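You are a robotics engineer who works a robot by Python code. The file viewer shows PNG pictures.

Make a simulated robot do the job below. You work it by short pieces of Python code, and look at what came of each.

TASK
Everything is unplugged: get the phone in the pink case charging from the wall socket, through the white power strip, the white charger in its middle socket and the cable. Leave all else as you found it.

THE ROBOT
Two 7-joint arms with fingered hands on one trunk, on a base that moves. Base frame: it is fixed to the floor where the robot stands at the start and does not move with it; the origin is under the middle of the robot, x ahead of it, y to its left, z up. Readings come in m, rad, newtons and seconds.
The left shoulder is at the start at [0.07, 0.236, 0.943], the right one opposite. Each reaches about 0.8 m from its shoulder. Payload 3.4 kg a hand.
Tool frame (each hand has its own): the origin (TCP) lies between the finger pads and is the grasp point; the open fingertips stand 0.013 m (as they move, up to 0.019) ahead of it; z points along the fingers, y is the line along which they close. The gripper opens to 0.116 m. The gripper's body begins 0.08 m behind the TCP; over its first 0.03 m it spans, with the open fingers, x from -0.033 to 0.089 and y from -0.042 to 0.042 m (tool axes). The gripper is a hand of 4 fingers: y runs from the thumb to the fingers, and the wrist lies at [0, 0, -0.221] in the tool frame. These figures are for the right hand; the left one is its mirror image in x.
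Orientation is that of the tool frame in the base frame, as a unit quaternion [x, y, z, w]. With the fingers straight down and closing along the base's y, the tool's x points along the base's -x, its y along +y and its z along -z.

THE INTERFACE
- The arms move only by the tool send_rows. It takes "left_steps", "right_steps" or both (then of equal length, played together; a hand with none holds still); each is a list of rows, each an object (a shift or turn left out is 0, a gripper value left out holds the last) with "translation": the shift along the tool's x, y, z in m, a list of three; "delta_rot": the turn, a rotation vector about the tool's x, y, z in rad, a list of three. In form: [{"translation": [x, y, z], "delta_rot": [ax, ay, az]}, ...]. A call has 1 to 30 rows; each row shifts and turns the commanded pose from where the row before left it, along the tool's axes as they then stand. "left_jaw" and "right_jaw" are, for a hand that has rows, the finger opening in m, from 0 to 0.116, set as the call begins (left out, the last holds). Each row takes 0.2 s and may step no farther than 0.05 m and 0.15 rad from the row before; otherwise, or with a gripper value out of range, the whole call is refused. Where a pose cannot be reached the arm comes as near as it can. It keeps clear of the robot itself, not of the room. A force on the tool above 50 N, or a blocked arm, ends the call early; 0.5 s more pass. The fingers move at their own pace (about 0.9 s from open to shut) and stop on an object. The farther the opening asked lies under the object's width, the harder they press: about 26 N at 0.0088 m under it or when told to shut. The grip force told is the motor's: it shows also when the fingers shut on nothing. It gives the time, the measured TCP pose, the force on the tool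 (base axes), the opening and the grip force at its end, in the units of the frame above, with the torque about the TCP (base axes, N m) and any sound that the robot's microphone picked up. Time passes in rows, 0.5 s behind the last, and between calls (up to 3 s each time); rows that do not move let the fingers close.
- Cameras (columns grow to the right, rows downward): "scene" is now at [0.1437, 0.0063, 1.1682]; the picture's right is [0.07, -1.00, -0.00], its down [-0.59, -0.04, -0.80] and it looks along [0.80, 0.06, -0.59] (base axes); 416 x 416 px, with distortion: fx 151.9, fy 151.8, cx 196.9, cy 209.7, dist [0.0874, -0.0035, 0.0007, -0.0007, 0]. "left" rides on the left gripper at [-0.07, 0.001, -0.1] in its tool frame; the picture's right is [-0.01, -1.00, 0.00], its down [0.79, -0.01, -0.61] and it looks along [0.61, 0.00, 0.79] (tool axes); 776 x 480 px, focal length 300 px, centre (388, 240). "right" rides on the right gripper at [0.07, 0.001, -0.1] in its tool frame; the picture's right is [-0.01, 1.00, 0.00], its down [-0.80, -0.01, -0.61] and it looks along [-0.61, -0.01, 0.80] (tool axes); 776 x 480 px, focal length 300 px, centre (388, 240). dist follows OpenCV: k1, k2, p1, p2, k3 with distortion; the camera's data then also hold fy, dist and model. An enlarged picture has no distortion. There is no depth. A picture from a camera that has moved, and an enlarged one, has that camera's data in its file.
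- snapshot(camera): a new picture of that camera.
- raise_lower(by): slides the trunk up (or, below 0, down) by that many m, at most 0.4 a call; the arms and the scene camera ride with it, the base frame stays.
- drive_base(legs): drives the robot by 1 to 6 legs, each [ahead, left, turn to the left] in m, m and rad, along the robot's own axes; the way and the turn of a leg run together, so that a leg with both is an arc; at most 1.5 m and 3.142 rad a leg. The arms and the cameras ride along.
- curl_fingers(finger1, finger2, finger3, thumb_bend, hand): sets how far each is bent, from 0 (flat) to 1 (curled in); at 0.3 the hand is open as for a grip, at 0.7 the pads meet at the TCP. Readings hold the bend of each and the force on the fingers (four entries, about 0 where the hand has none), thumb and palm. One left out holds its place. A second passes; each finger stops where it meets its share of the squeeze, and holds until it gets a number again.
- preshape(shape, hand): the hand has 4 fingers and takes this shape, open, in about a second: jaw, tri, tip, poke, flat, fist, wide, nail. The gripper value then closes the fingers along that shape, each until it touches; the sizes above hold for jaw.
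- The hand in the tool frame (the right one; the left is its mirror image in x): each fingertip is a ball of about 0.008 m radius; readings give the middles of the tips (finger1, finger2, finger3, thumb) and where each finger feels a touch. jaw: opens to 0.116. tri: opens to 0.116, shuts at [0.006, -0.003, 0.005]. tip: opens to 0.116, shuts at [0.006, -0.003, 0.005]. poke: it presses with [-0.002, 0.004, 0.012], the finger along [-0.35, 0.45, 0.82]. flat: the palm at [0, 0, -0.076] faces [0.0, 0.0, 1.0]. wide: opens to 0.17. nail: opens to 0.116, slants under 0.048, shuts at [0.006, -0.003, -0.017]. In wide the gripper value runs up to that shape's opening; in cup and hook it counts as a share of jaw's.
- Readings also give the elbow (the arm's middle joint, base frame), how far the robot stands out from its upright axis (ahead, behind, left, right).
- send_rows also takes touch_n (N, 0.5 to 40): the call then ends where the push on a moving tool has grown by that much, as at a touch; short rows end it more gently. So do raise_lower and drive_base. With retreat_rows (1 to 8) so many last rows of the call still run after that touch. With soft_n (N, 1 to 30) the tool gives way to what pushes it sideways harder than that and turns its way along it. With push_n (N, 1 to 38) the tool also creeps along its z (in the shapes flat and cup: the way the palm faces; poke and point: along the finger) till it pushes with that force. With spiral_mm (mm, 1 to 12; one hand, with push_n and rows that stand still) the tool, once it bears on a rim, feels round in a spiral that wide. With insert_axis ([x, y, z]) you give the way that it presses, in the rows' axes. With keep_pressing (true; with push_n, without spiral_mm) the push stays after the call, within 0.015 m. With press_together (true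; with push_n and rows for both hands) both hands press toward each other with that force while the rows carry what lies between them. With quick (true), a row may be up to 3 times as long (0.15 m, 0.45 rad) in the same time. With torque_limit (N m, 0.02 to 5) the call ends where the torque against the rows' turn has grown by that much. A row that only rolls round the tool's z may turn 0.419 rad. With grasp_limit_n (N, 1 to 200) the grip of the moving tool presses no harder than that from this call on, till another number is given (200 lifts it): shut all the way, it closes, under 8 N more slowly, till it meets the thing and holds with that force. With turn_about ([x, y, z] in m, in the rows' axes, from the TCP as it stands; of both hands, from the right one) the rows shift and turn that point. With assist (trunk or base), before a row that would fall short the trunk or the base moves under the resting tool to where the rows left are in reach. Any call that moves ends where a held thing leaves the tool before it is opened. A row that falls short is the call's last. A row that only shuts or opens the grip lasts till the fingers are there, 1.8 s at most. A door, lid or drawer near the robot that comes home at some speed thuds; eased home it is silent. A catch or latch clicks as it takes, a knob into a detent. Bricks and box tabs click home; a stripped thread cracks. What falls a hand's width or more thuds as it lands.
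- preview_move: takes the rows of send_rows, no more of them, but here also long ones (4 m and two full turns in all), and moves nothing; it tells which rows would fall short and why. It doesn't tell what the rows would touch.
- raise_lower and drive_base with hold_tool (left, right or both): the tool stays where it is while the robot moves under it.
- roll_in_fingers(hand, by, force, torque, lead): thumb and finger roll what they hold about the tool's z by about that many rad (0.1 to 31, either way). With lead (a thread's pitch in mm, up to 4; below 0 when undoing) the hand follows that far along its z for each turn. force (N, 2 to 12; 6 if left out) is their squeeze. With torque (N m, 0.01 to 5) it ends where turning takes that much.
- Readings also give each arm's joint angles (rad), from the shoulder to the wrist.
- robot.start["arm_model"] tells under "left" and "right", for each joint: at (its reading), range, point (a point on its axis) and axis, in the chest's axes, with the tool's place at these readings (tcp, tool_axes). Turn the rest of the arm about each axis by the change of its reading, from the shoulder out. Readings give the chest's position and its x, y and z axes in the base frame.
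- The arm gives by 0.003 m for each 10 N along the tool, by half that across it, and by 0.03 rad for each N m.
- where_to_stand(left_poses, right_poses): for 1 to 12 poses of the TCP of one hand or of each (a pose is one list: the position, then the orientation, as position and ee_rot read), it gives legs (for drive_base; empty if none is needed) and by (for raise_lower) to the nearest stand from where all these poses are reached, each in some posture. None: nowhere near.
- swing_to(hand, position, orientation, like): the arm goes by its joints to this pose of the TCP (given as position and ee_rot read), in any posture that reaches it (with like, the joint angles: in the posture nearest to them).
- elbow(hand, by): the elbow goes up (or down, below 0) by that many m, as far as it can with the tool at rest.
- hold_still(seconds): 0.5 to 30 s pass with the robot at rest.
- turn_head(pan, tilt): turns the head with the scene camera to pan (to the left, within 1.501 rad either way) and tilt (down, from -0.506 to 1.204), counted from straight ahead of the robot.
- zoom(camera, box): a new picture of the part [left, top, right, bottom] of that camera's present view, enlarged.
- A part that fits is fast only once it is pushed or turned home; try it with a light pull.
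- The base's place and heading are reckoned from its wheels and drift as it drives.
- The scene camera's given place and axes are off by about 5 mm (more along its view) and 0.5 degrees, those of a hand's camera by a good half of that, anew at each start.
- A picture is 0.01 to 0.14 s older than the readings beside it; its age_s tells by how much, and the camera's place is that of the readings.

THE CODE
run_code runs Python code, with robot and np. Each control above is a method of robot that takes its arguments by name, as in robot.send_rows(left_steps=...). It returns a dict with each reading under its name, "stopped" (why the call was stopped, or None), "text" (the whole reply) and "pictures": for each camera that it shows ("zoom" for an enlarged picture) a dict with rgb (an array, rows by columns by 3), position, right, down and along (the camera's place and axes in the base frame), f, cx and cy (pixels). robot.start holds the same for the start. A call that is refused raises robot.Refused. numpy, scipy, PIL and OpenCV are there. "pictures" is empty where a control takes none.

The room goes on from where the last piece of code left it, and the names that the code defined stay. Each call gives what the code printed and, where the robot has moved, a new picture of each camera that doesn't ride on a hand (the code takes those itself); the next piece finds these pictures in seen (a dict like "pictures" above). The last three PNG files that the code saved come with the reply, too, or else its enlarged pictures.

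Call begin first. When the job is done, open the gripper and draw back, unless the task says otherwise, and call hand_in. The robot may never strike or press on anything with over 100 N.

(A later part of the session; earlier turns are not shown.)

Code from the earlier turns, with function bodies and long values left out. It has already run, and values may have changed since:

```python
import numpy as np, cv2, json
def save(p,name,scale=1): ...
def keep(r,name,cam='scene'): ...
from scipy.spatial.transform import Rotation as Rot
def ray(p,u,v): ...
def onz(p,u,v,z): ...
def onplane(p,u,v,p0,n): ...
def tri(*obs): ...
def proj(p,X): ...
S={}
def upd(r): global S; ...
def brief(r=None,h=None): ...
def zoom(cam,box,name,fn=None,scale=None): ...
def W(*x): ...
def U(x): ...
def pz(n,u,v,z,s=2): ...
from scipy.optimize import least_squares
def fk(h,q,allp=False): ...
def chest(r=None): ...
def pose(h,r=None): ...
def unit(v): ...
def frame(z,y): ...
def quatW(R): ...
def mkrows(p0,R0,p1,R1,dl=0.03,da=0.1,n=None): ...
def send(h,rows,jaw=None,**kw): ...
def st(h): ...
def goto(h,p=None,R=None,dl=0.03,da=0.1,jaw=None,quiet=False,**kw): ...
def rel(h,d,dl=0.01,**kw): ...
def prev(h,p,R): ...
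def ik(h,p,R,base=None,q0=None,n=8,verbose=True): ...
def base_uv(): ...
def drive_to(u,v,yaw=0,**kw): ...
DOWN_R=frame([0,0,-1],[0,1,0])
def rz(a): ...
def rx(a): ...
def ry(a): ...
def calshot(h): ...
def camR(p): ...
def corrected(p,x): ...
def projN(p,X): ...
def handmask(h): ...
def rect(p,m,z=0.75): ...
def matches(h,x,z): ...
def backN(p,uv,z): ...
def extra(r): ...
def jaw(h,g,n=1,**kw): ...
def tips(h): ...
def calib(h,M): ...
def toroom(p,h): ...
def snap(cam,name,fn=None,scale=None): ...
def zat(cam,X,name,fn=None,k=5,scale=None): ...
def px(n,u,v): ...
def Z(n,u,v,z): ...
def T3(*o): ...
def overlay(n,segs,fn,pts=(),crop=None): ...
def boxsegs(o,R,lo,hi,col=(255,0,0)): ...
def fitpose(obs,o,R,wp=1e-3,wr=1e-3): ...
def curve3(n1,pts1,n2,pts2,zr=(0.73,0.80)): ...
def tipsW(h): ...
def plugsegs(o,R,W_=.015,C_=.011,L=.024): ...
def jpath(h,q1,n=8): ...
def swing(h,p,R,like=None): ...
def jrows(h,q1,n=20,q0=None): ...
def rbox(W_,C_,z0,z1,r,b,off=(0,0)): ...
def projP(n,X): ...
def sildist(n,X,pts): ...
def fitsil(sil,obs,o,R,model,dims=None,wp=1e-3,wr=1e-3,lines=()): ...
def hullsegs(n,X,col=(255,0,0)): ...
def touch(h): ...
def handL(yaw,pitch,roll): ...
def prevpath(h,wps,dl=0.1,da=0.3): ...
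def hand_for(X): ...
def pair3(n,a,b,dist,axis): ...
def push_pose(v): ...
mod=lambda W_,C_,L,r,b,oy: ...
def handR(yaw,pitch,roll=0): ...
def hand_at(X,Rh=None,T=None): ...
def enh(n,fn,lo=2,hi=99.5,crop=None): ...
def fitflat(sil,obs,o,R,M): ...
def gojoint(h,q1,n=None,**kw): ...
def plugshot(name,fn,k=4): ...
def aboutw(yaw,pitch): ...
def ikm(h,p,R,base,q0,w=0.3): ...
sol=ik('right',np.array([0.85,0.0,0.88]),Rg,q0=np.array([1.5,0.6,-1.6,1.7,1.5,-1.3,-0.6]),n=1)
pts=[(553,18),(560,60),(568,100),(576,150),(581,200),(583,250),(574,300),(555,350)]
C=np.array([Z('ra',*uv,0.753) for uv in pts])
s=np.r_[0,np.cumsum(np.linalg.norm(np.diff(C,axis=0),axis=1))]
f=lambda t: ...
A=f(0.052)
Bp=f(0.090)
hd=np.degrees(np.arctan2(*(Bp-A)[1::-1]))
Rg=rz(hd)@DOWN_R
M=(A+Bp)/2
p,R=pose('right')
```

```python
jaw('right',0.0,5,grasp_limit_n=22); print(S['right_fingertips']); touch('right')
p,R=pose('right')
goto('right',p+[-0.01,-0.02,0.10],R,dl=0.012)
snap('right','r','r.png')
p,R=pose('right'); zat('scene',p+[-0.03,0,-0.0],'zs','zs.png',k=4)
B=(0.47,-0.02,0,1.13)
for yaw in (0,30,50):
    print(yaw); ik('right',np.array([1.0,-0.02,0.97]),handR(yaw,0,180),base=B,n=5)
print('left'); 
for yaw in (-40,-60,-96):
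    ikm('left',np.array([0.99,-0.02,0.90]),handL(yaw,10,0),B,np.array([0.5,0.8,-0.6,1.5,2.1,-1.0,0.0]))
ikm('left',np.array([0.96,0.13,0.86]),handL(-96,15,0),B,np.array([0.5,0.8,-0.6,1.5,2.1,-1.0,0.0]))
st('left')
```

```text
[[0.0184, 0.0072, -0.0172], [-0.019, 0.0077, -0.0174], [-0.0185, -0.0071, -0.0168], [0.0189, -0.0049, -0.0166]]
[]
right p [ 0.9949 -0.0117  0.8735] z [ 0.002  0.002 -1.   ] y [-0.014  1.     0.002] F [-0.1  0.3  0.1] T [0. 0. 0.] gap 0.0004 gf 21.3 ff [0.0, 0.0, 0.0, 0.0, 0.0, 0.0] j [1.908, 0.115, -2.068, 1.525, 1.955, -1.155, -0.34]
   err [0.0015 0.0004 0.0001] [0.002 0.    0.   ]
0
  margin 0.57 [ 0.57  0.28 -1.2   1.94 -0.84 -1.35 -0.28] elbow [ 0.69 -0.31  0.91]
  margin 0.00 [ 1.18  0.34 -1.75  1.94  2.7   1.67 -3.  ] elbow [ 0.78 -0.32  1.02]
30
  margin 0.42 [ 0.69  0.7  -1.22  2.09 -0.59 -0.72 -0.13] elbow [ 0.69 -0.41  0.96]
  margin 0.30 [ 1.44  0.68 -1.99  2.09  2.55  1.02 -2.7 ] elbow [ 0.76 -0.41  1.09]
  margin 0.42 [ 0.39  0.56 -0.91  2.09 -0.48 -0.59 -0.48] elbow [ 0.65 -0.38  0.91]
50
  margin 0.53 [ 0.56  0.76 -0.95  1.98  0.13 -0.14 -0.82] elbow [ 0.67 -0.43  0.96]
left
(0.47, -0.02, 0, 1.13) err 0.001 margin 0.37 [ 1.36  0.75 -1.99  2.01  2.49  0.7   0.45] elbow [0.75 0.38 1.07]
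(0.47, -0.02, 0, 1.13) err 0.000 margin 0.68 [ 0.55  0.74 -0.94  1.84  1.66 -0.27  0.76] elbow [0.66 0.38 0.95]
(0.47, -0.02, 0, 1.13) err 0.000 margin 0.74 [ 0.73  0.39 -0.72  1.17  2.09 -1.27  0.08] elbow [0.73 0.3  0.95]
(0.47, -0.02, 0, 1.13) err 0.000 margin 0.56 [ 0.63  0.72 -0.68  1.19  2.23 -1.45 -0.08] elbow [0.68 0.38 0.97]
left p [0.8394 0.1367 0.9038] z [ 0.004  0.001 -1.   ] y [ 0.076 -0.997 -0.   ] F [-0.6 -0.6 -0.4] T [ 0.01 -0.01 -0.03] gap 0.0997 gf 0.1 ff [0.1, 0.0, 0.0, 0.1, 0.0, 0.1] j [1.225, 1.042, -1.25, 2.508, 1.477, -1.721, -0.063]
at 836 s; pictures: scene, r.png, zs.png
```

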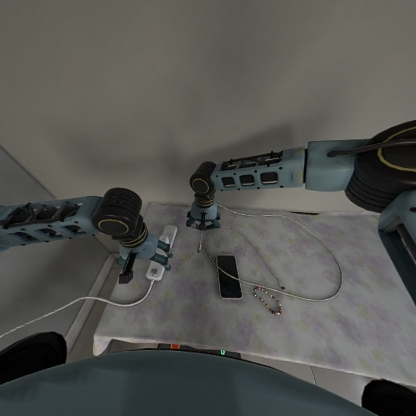

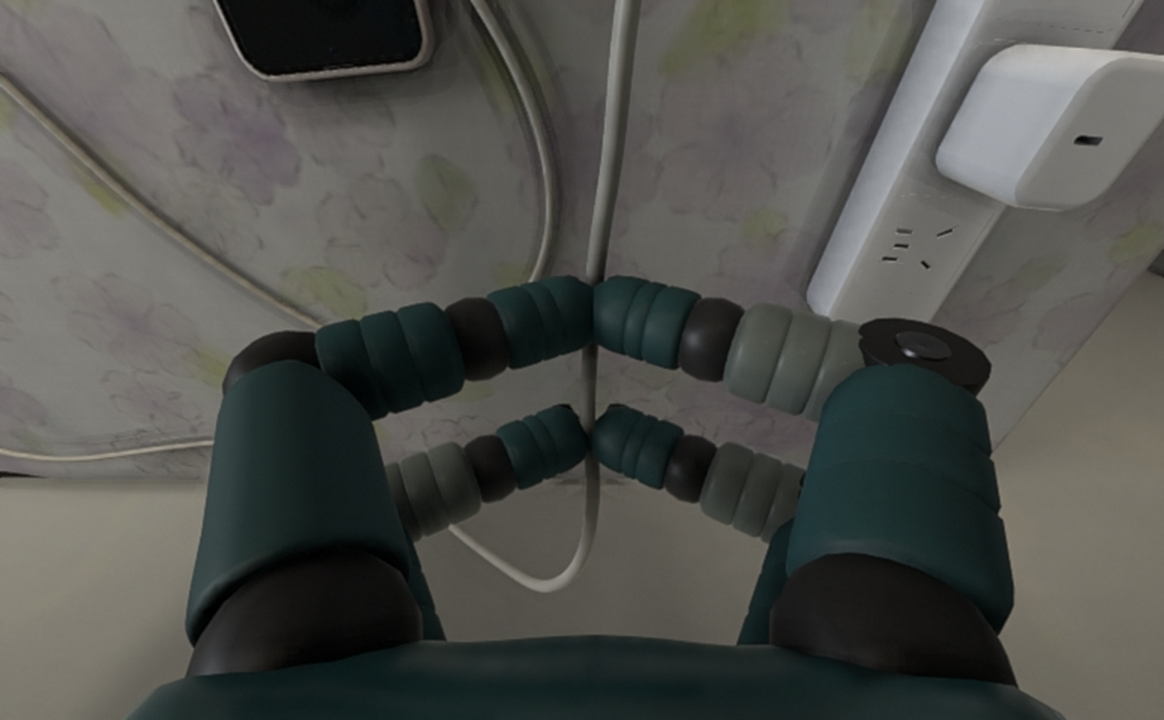

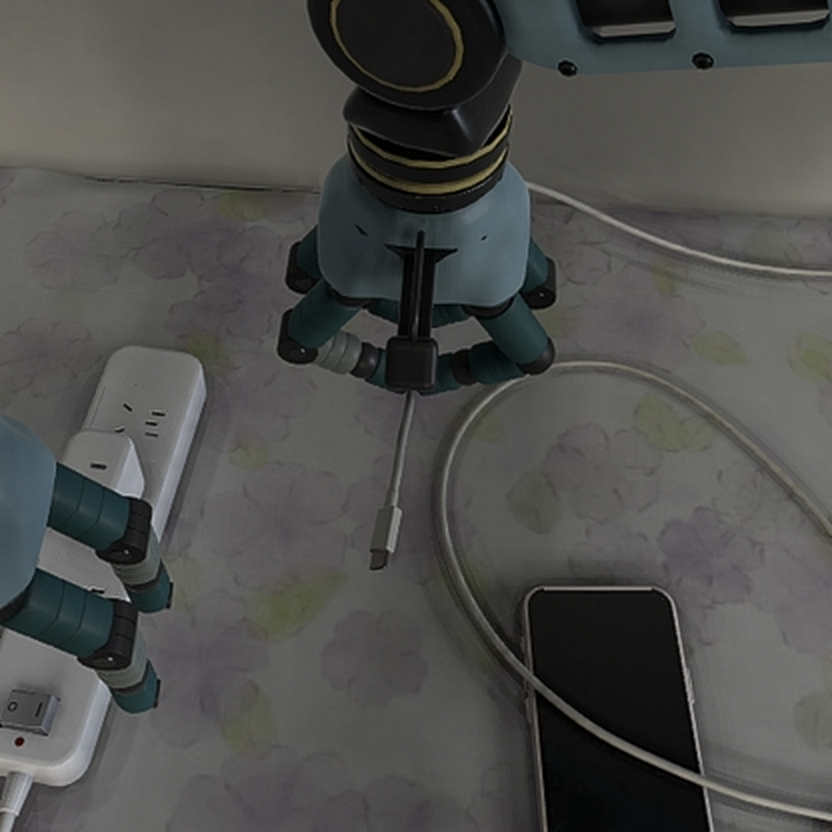

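```python
drive_to(0.47,-0.02,0.0,hold_tool='right')
B=tuple(base_uv())
qL=ikm('left',np.array([0.90,0.13,0.93]),handL(-60,10,0),B,np.array([0.55,0.8,-0.9,1.9,1.66,-0.3,0.76]))
jpath('left',qL,6)
print(robot.preview_move(left_steps=jrows('left',qL,24))['text'])
```

```text
base [ 0.466  -0.0197  0.      1.1305]
(np.float64(0.466029139349962), np.float64(-0.019733759822540685), np.float64(0.0), np.float64(1.1305)) err 0.001 margin 0.34 [-0.3   0.68  0.1   2.17  1.81 -0.84  0.49] elbow [0.5  0.39 0.92]
tcp [0.76 0.15 0.9 ] cam [0.68 0.14 1.  ] wrist [0.76 0.15 1.13] elbow [0.69 0.44 1.08]
tcp [0.76 0.09 0.91] cam [0.69 0.1  1.01] wrist [0.78 0.15 1.12] elbow [0.69 0.43 1.04]
tcp [0.76 0.04 0.92] cam [0.71 0.07 1.03] wrist [0.8  0.16 1.1 ] elbow [0.67 0.42 1.01]
tcp [0.79 0.02 0.94] cam [0.74 0.06 1.05] wrist [0.81 0.19 1.08] elbow [0.64 0.41 0.97]
tcp [0.82 0.02 0.96] cam [0.78 0.08 1.06] wrist [0.82 0.22 1.05] elbow [0.6  0.41 0.94]
tcp [0.87 0.06 0.95] cam [0.83 0.13 1.05] wrist [0.82 0.27 1.01] elbow [0.56 0.4  0.92]
tcp [0.9  0.13 0.93] cam [0.86 0.2  1.02] wrist [0.8  0.32 0.97] elbow [0.5  0.39 0.92]
every row is in reach
left fingertips at the last pose, as now bent (base frame): [[0.974, -0.033, 0.945], [0.971, -0.027, 0.907], [0.862, -0.065, 0.908], [0.864, -0.07, 0.945]]
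at 838 s; pictures: scene
```

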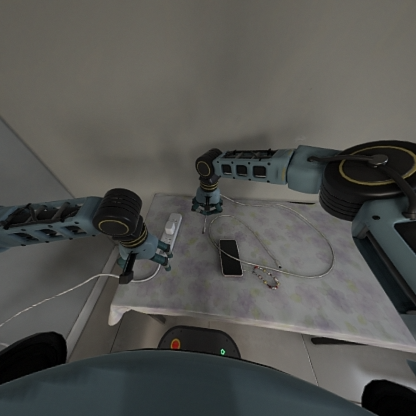

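```python
wp=[(np.array([0.84,0.22,0.90]),handL(-125,90,0)),(np.array([0.87,0.22,0.90]),handL(-75,80,0)),(np.array([0.92,0.16,0.92]),handL(-65,10,0))]
prevpath('left',wp,dl=0.05,da=0.15)
for p_,R_ in wp: goto('left',p_,R_,dl=0.02,da=0.1,jaw=0.04)
print(U(S['left_elbow']))
snap('left','l','l.png'); snap('scene','s','s.png')
```

```text
21 every row is in reach
left p [0.8404 0.2197 0.9001] z [-0.004 -0.001 -1.   ] y [ 0.821 -0.571 -0.003] F [-0.8  0.5 -0.1] T [-0.05 -0.02 -0.02] gap 0.0392 gf 0.0 ff [0.1, 0.1, 0.0, 0.0, 0.0, 0.1] j [1.182, 1.197, -1.182, 2.262, 1.477, -1.677, 0.422]
   err [ 0.0004 -0.0003  0.0001] [-0.001  0.004  0.003]
left p [0.8706 0.2193 0.8996] z [ 0.05  -0.165 -0.985] y [0.966 0.258 0.005] F [ 0.4 -0.2  0.6] T [-0.01 -0.    0.02] gap 0.0392 gf 0.0 ff [0.1, 0.0, 0.0, 0.1, 0.0, 0.1] j [1.159, 1.262, -1.161, 2.173, 1.545, -1.494, 1.138]
   err [ 0.0006 -0.0007 -0.0004] [ 0.003 -0.005 -0.001]
left p [0.9187 0.1609 0.9195] z [ 0.411 -0.894 -0.177] y [ 0.908  0.418 -0.003] F [-0.8  0.3  0.5] T [-0.02 -0.01 -0.02] gap 0.0392 gf 0.0 ff [0.0, 0.1, 0.1, 0.1, 0.1, 0.0] j [0.017, 1.361, -0.457, 2.004, 2.873, -0.593, -0.264]
   err [-0.0013  0.0009 -0.0005] [ 0.002  0.004 -0.005]
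[0.5615 0.4822 1.0635]
at 847 s; pictures: scene, l.png, s.png
```

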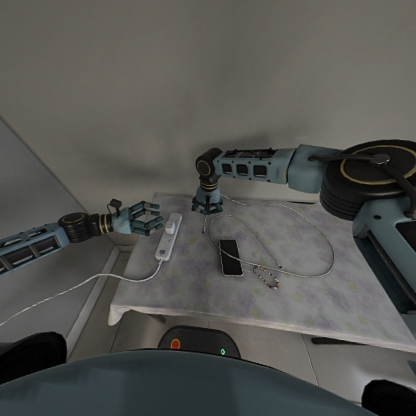

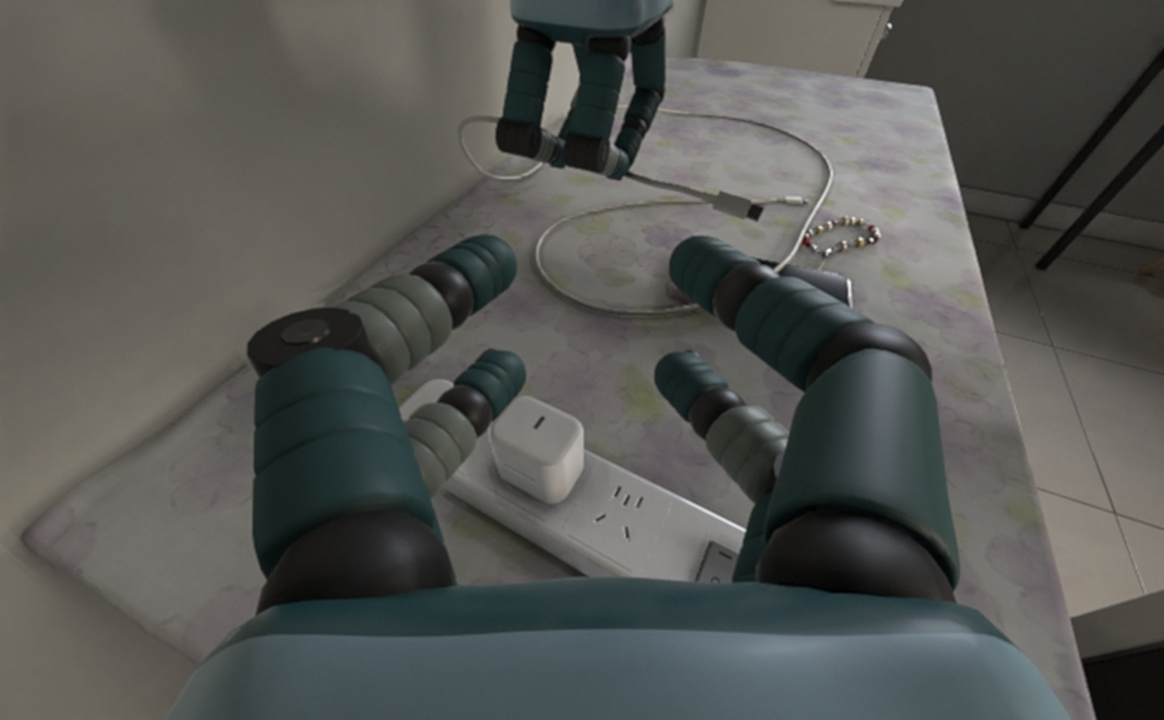

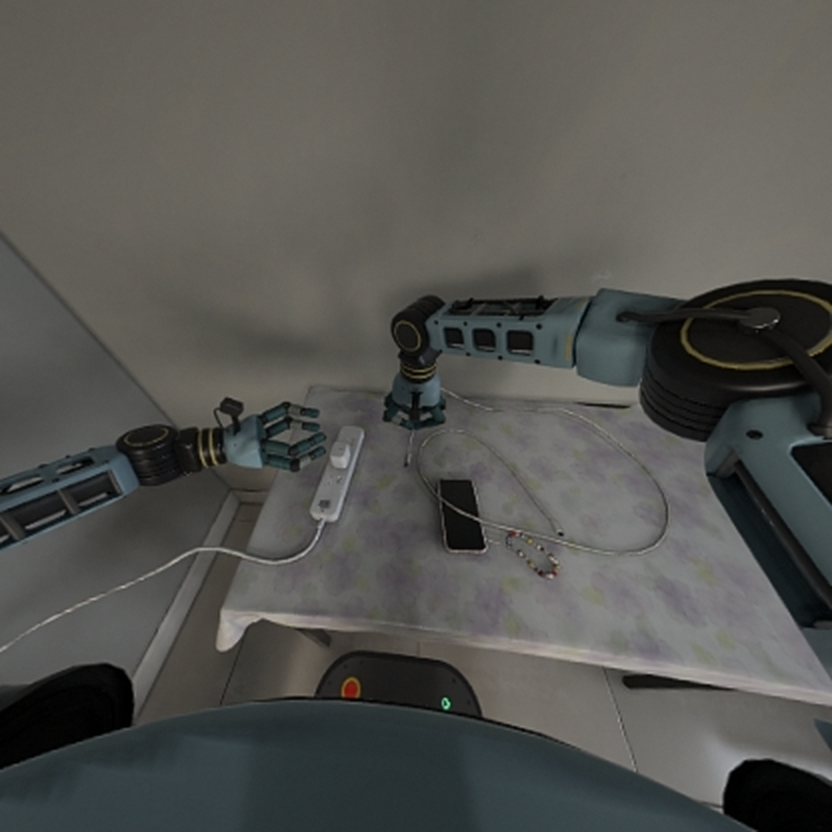

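```python
r=upd(robot.elbow(hand='left',by=-0.1)); extra(r); st('left'); print(U(S['left_elbow']))
wp=[(np.array([0.99,-0.02,0.925]),handR(10,45,180)),(np.array([0.99,-0.03,0.97]),handR(20,0,180))]
prevpath('right',wp,dl=0.05,da=0.15)
goto('right',*wp[0],dl=0.012,da=0.05)
snap('left','l','l.png'); snap('scene','s','s.png')
```

```text
left p [0.9186 0.1609 0.9193] z [ 0.411 -0.894 -0.177] y [ 0.908  0.418 -0.003] F [ 0.4 -0.4  0.2] T [ 0.03 -0.    0.04] gap 0.0392 gf 0.0 ff [0.1, 0.0, 0.0, 0.0, 0.0, 0.0] j [-0.22, 0.894, 0.024, 1.998, 2.143, -0.857, 0.258]
[0.529  0.4307 0.9582]
12 every row is in reach
right p [ 0.9898 -0.0206  0.9263] z [ 0.695  0.123 -0.708] y [-0.172  0.985  0.001] F [ 0.  -0.1 -0.2] T [0.02 0.02 0.01] gap 0.0004 gf 22.2 ff [0.0, 0.0, 0.1, 0.0, 0.0, 0.1] j [2.183, 0.171, -2.286, 1.995, 0.974, -0.892, 0.394]
   err [-0.0002 -0.0006  0.0013] [ 0.001  0.002 -0.001]
at 852 s; pictures: scene, l.png, s.png
```

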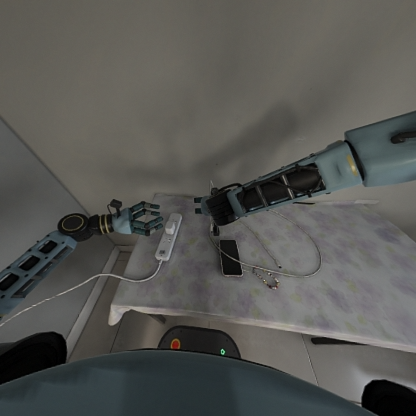

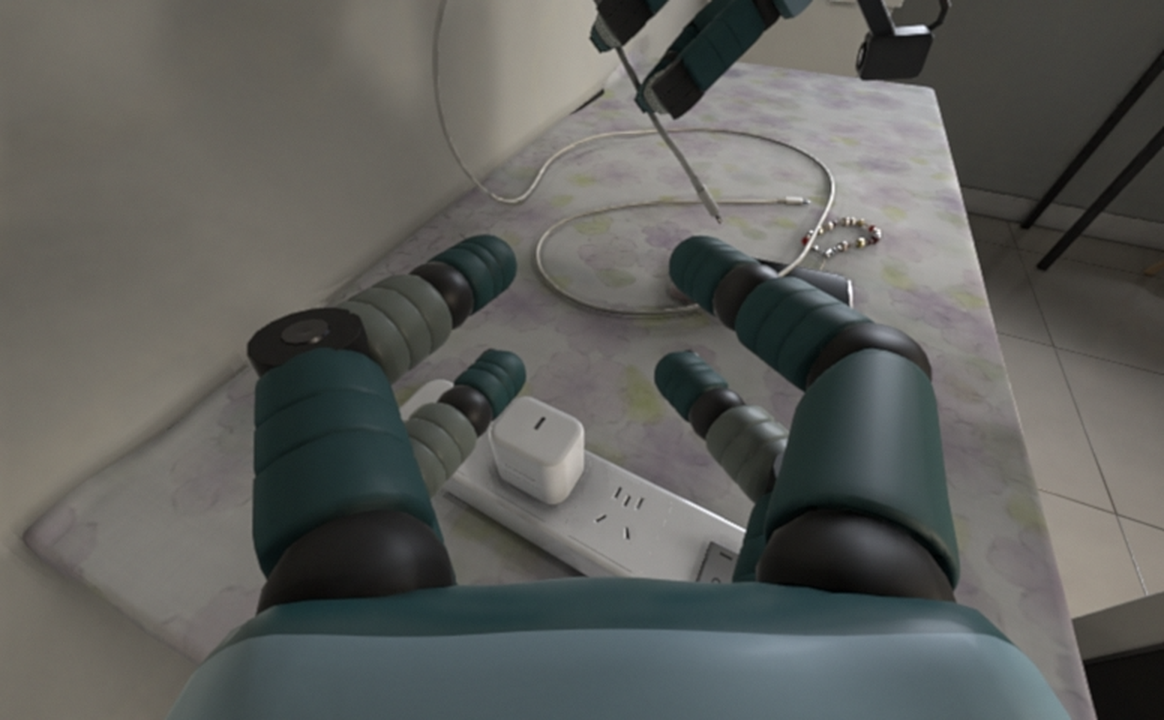

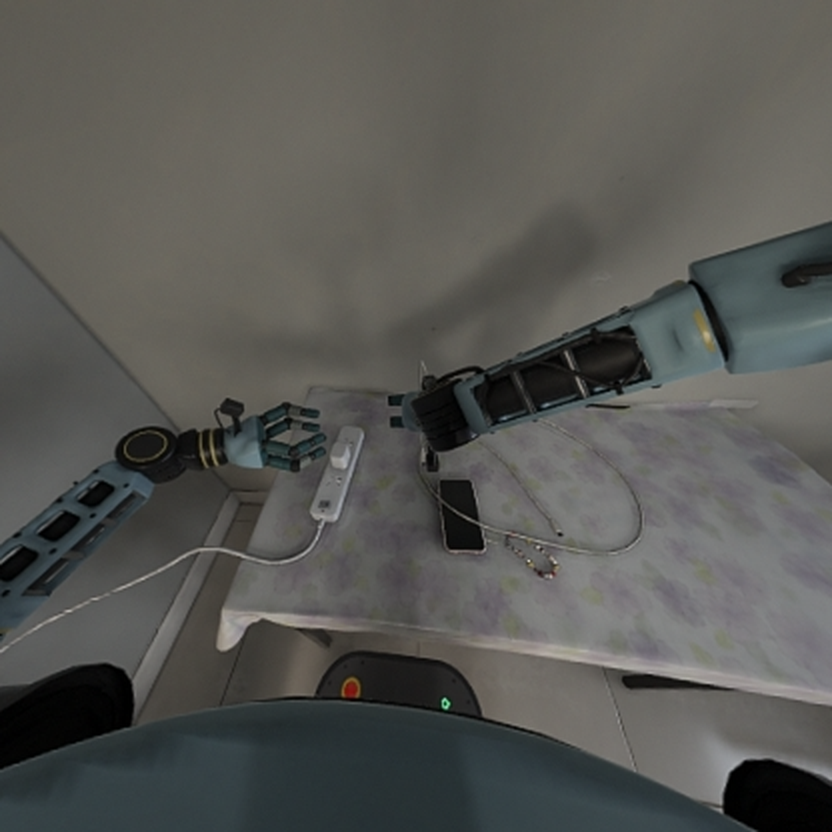

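```python
goto('right',np.array([0.985,-0.02,0.945]),handR(20,3,180),dl=0.012,da=0.05); print(U(S['right_elbow']))
p,R=pose('right'); Xp=p+R@[0.088,0,-0.0105]; print(Xp)
snap('left','l','l.png'); zat('left',Xp,'ha','ha.png',k=6); snap('scene','s','s.png')
```

```text
right p [ 0.9848 -0.0207  0.9448] z [ 0.937  0.344 -0.056] y [-0.345  0.939 -0.003] F [-0.9 -0.4 -1.1] T [ 0.02  0.   -0.01] gap 0.0004 gf 22.5 ff [0.0, 0.0, 0.0, 0.0, 0.0, 0.1] j [1.693, 0.401, -2.279, 2.135, -0.323, -1.424, 0.609]
   err [-0.0002 -0.0007 -0.0002] [-0.004  0.002  0.003]
[ 0.7984 -0.3424  1.1391]
[ 0.9705 -0.0262  0.8575]
at 856 s; pictures: scene, l.png, ha.png, s.png
```

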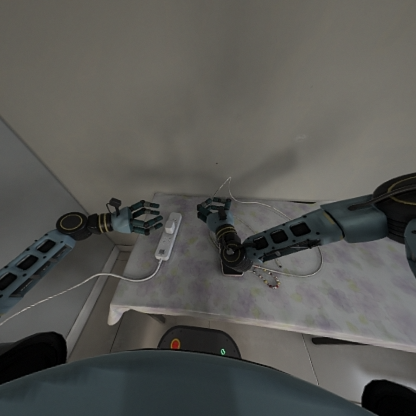

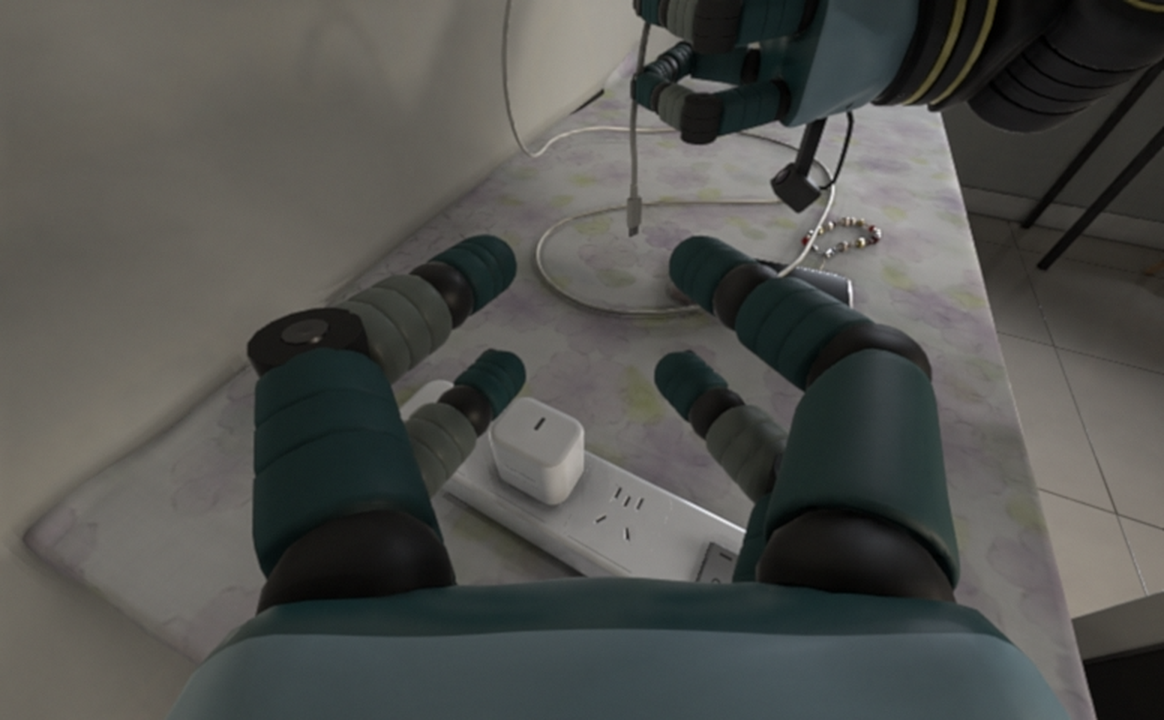

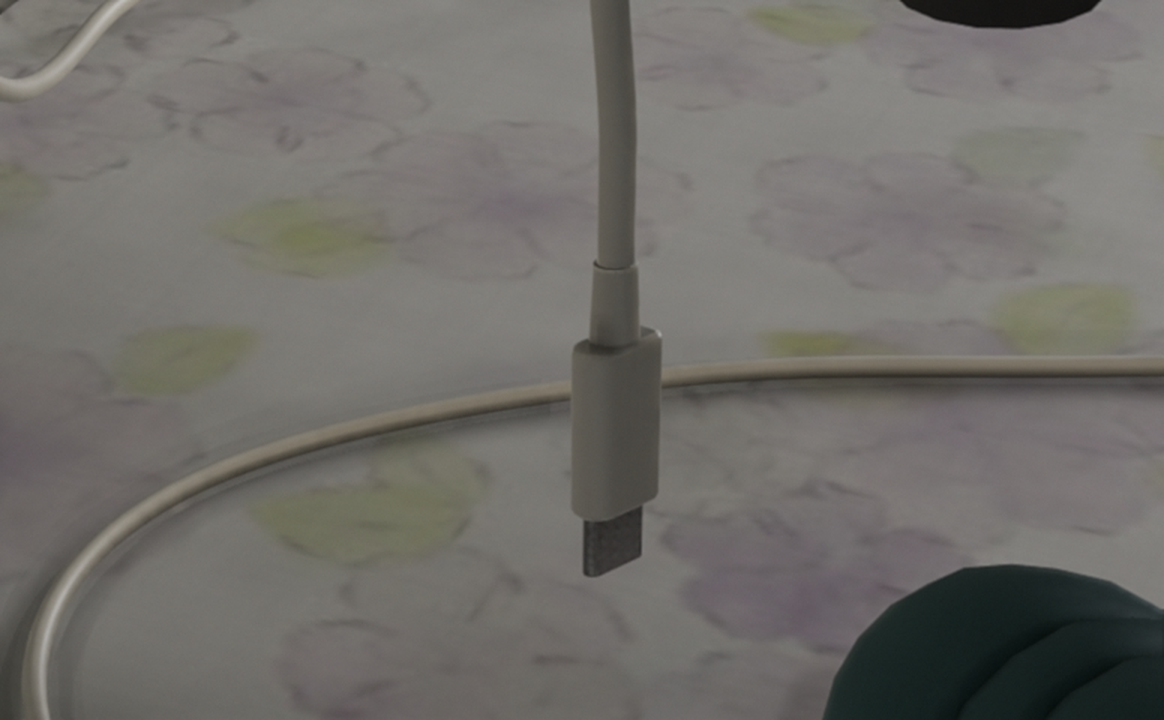

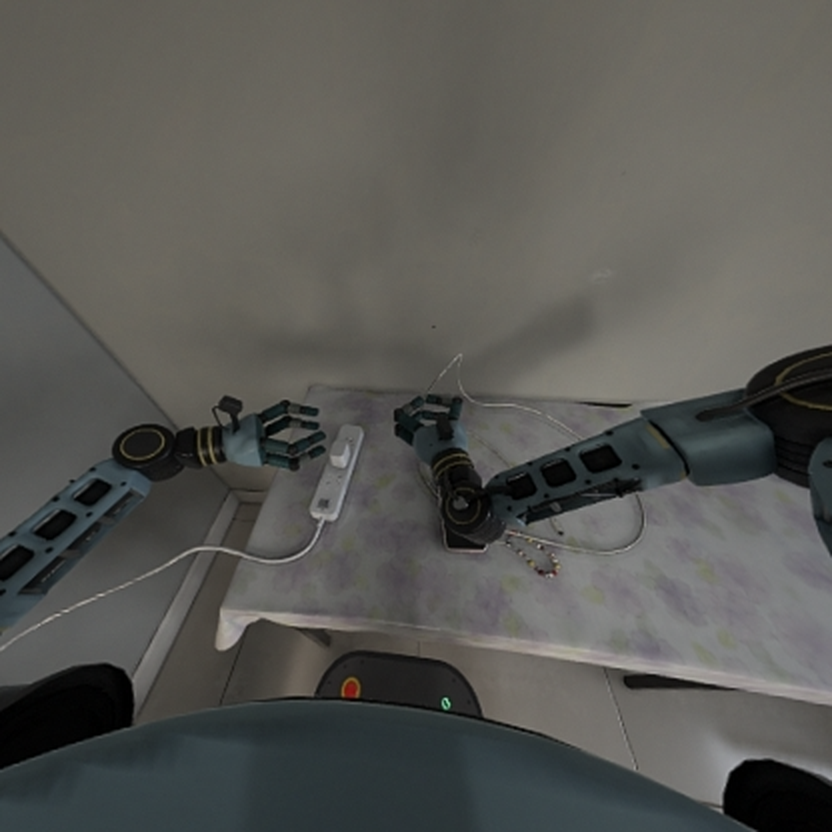

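```python
CGn=np.array([0.019,0,-0.0105])
p,R=pose('right'); cg=p+R@CGn
Rn=handR(62,3,180)
goto('right',hand_at(cg+[0,0.01,0],Rn,CGn),Rn,dl=0.012,da=0.05)
p,R=pose('right'); Xp=p+R@[0.088,0,-0.0105]; print(Xp)
zat('left',Xp,'ha','ha.png',k=6)
TL=np.array([0.019,0,0.005])
RLi=handL(-96,12,0); print(RLi)
goto('left',hand_at(Xp,RLi,TL)-RLi[:,2]*0.07+[0,0,0.02],RLi,dl=0.02,da=0.08)
zat('left',Xp,'hb','hb.png',k=5); snap('left','l','l.png')
```

```text
right p [ 0.9805 -0.0053  0.9433] z [ 0.47   0.882 -0.048] y [-0.883  0.47  -0.002] F [-0.7 -0.9 -0.4] T [-0.01  0.01  0.02] gap 0.0004 gf 22.1 ff [0.0, 0.1, 0.0, 0.1, 0.0, 0.0] j [1.58, 0.784, -2.136, 1.916, -1.546, -0.489, 1.372]
   err [ 0.0011 -0.0008 -0.0015] [ 0.003 -0.004 -0.001]
[ 0.9738 -0.0184  0.8559]
[[ 0.0217  0.9945 -0.1022]
 [ 0.2068 -0.1045 -0.9728]
 [-0.9781  0.     -0.2079]]
left p [0.9814 0.0508 0.912 ] z [-0.102 -0.974 -0.202] y [ 0.994 -0.105  0.004] F [-0.   0.6 -0.2] T [-0.01  0.01 -0.01] gap 0.0392 gf 0.1 ff [0.0, 0.1, 0.0, 0.0, 0.0, 0.0] j [0.644, 0.508, -0.529, 1.297, 2.042, -1.408, 0.154]
   err [0.0004 0.0002 0.0019] [-0.007 -0.003 -0.   ]
at 862 s; pictures: scene, ha.png, hb.png, l.png
```

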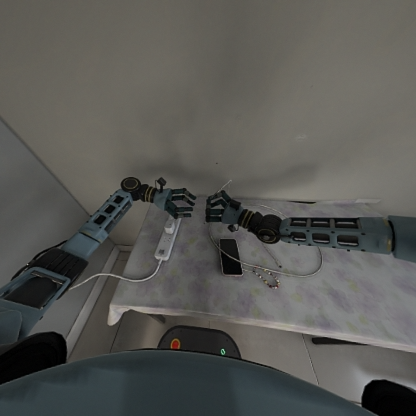

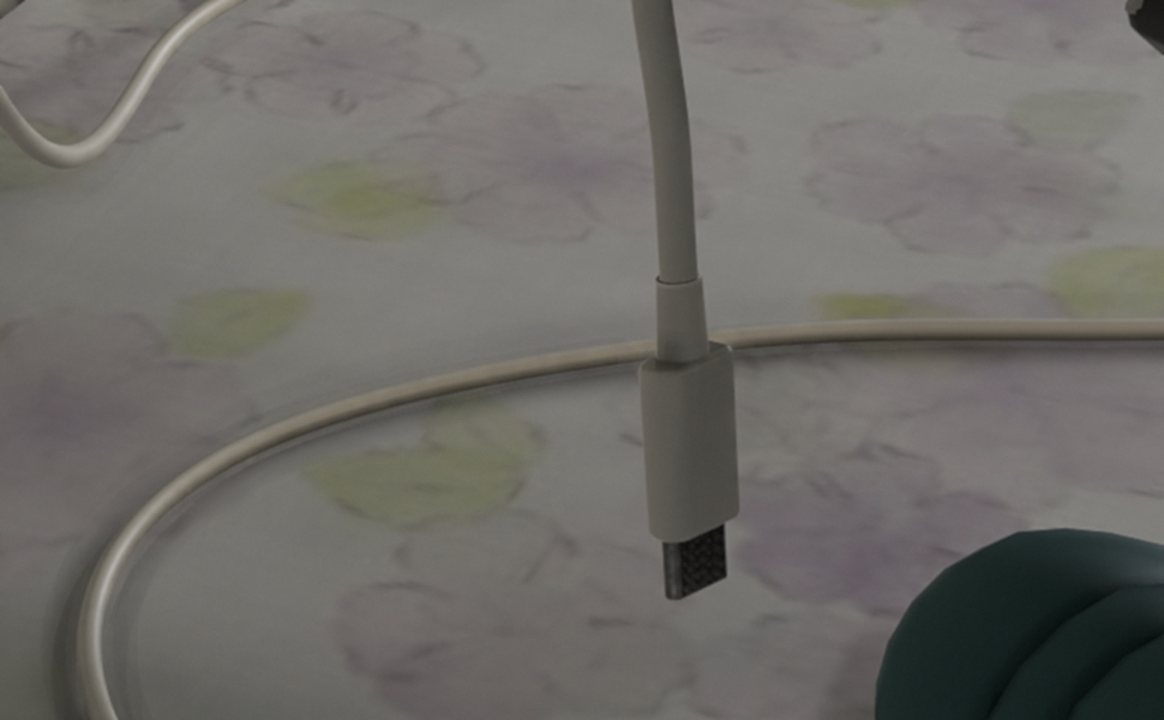

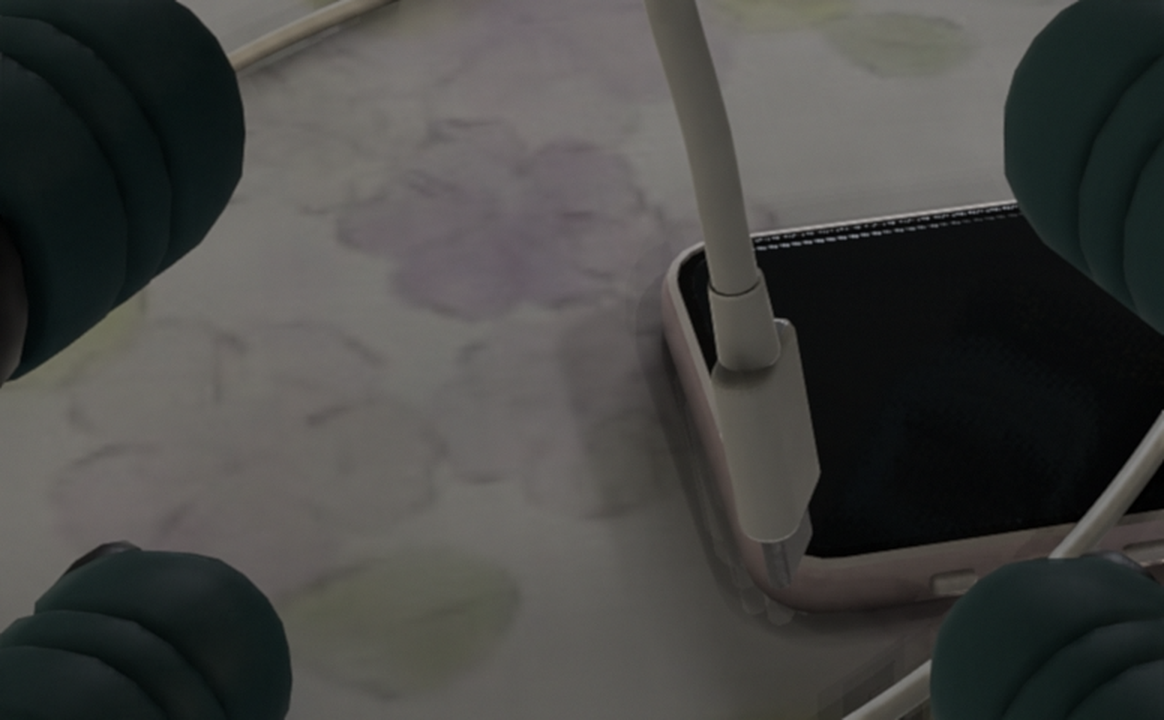

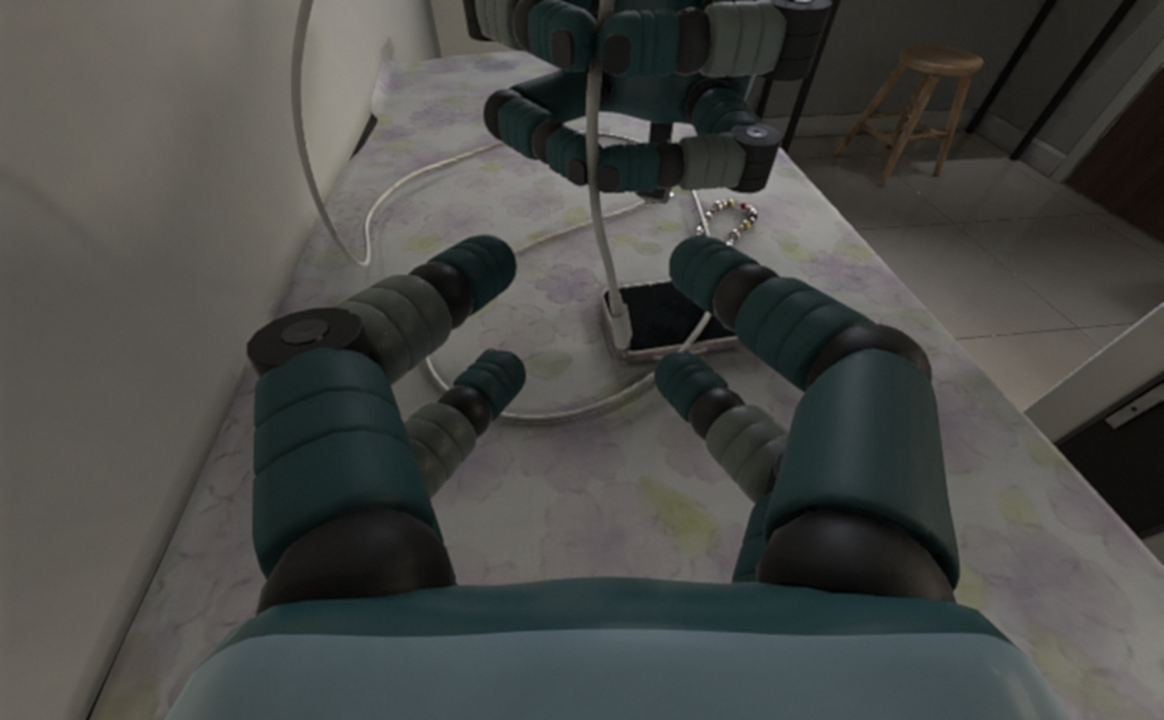

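```python
BODY=rbox(0.0052,0.0029,-0.018,0,0.0017,0.0005)
SHELL=rbox(0.00413,0.00122,0,0.0068,0.0012,0.0002)
def plugsegs(n,o,R):
    return hullsegs(n,o+BODY@R.T)+hullsegs(n,o+SHELL@R.T,(0,255,0))+[(o+R@[0,0,-0.018],o+R@[0,0,-0.0265],(0,255,255))]
def fitplug(body,shell,obs,o,R,wp=1e-2,wr=1e-2):
    def f(x):
        o2=o+x[:3]; R2=R@Rot.from_rotvec(x[3:6]).as_matrix(); out=[]
        for n,pts in body.items(): out+=list(sildist(n,o2+BODY@R2.T,pts))
        for n,pts in shell.items(): out+=list(sildist(n,o2+SHELL@R2.T,pts))
        for n,u,v,m in obs: out+=list(projP(n,o2+R2@np.array(m))-[u,v])
        return np.r_[out,x[:3]*1000*wp,x[3:6]*57*wr]
    s=least_squares(f,np.zeros(6),x_scale=[.001]*3+[.02]*3)
    print('res',s.fun[:-6].round(1)); cov=np.linalg.inv(s.jac.T@s.jac); sd=2*np.sqrt(np.diag(cov)); print('sd mm',(sd[:3]*1000).round(2),'deg',np.degrees(sd[3:]).round(1))
    return o+s.x[:3],R@Rot.from_rotvec(s.x[3:6]).as_matrix()
print(T3(('ha',680,279),('hb',735,281)),T3(('ha',695,589),('hb',792,565)))
Rp0=np.array([[0,-1,0],[1,0,0],[0,0,-1.]]).T; Rp0=frame([0,0,-1],[1,0,0]); 
o0=T3(('ha',694,530),('hb',783,510))[0]
body={'ha':[(640,372),(649,525),(733,356),(739,510),(668,541),(720,343)],'hb':[(712,376),(740,520),(794,326),(820,470),(765,543),(780,319)]}
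shell={'ha':[(666,592),(676,599),(727,575),(663,548),(725,530)],'hb':[(770,582),(780,591),(811,532)]}
obs=[('ha',680,279,(0,0,-0.0265)),('hb',735,281,(0,0,-0.0265))]
oP,RP=fitplug(body,shell,obs,o0,Rp0); print(oP,RP)
overlay('ha',plugsegs('ha',oP,RP),'o1.png'); overlay('hb',plugsegs('hb',oP,RP),'o2.png')
```

```text
(array([ 0.9615, -0.0104,  0.8715]), [0.0002, 0.0002]) (array([ 0.9546, -0.006 ,  0.8393]), [0.0002, 0.0002])
res [-1.9 -3.3  0.4 -0.2 -3.2  5.   1.2 -1.   1.2 -0.3  2.4  1.7 -0.  -1.
  1.1  0.3  1.2  2.4  4.7 -1.3 -0.3 -0.4  1.7 -3.6]
sd mm [0.07 0.22 0.16] deg [0.3 0.7 1.4]
[ 0.9559 -0.0074  0.8459] [[ 0.4159  0.8854 -0.2077]
 [ 0.9093 -0.401   0.1112]
 [ 0.0152 -0.2351 -0.9719]]
at 862 s; pictures: o1.png, o2.png
```

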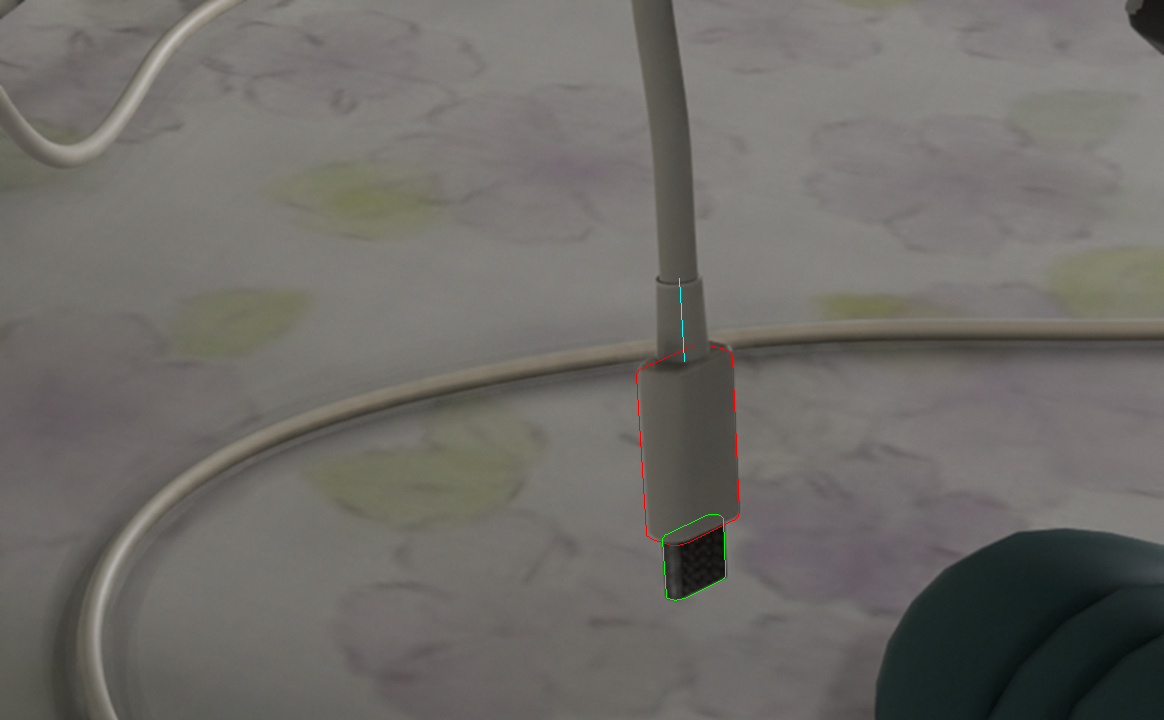

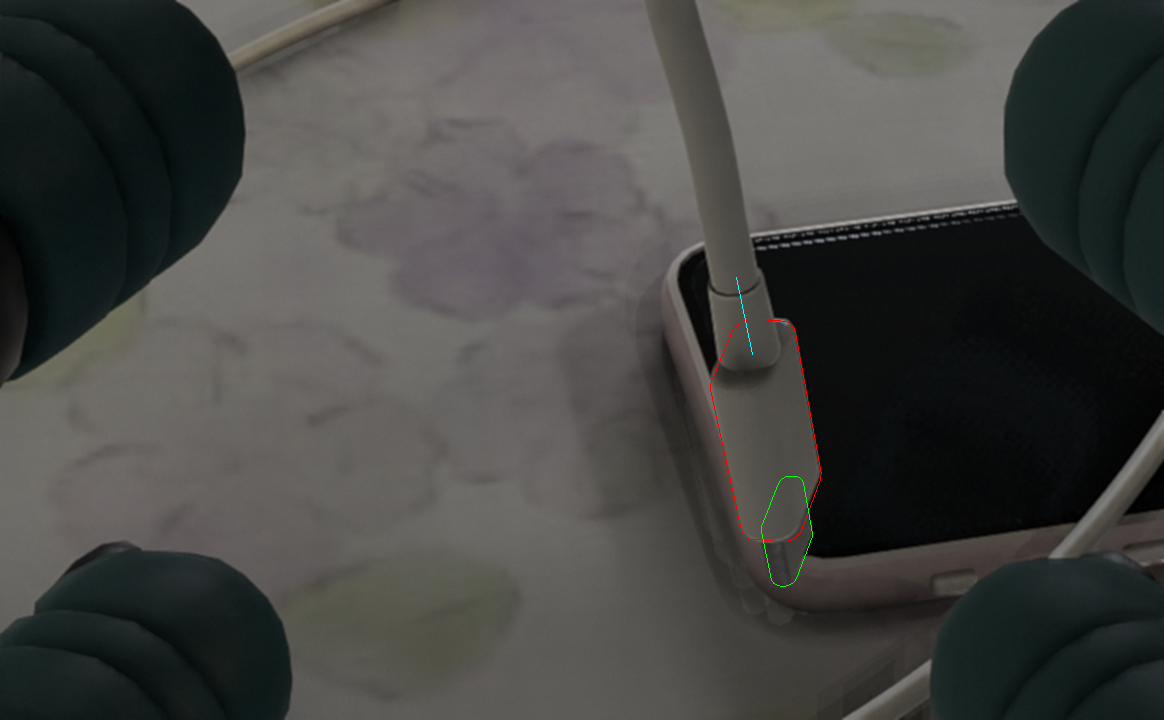

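```python
ax=np.cross(RP[:,2],[0,0,-1.]); Rc=Rot.from_rotvec(ax*1.15).as_matrix()
p,R=pose('right'); piv=oP-RP[:,2]*0.03
pn=piv+Rc@(p-piv)+[0,0,0.005]; Rn=Rc@R
prev('right',pn,Rn)
goto('right',pn,Rn,dl=0.01,da=0.04)
Xg=piv+[0,0,0.005-0.019]
zat('left',Xg,'ha','ha.png',k=5)
RL1=handL(-112,12,0)
prev('left',hand_at(Xg,RL1,TL)-RL1[:,2]*0.03,RL1)
goto('left',hand_at(Xg,RL1,TL)-RL1[:,2]*0.03,RL1,dl=0.01,da=0.05,jaw=0.03)
zat('left',Xg,'hb','hb.png',k=4); zat('scene',Xg+[0,0,0.02],'zs','zs.png',k=6)
```

```text
every row is in reach
right fingertips at the last pose, as now bent (base frame): [[0.933, -0.192, 0.93], [0.925, -0.184, 0.967], [0.938, -0.193, 0.971], [0.942, -0.2, 0.934]]
right p [0.964  0.0032 0.9498] z [ 0.481  0.875 -0.05 ] y [-0.851  0.452 -0.266] F [ 0.  -0.1 -0.4] T [0.02 0.01 0.04] gap 0.0004 gf 21.7 ff [0.0, 0.0, 0.0, 0.0, 0.0, 0.1] j [1.576, 0.792, -2.131, 1.997, -1.386, -0.492, 0.922]
   err [ 0.0001 -0.0005  0.0004] [-0.002  0.004 -0.001]
every row is in reach
left fingertips at the last pose, as now bent (base frame): [[0.977, -0.191, 0.904], [0.982, -0.185, 0.867], [0.935, -0.155, 0.867], [0.93, -0.162, 0.904]]
left p [0.9738 0.0167 0.8878] z [-0.365 -0.907 -0.209] y [ 0.928 -0.373  0.002] F [ 0.2 -0.6  0. ] T [ 0.02 -0.05  0.  ] gap 0.0288 gf 0.1 ff [0.0, 0.0, 0.0, 0.1, 0.1, 0.1] j [0.853, 0.288, -0.651, 0.862, 2.005, -1.684, -0.072]
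   err [ 0.0003 -0.0006  0.0008] [ 0.    -0.002  0.002]
at 866 s; pictures: scene, ha.png, hb.png, zs.png
```

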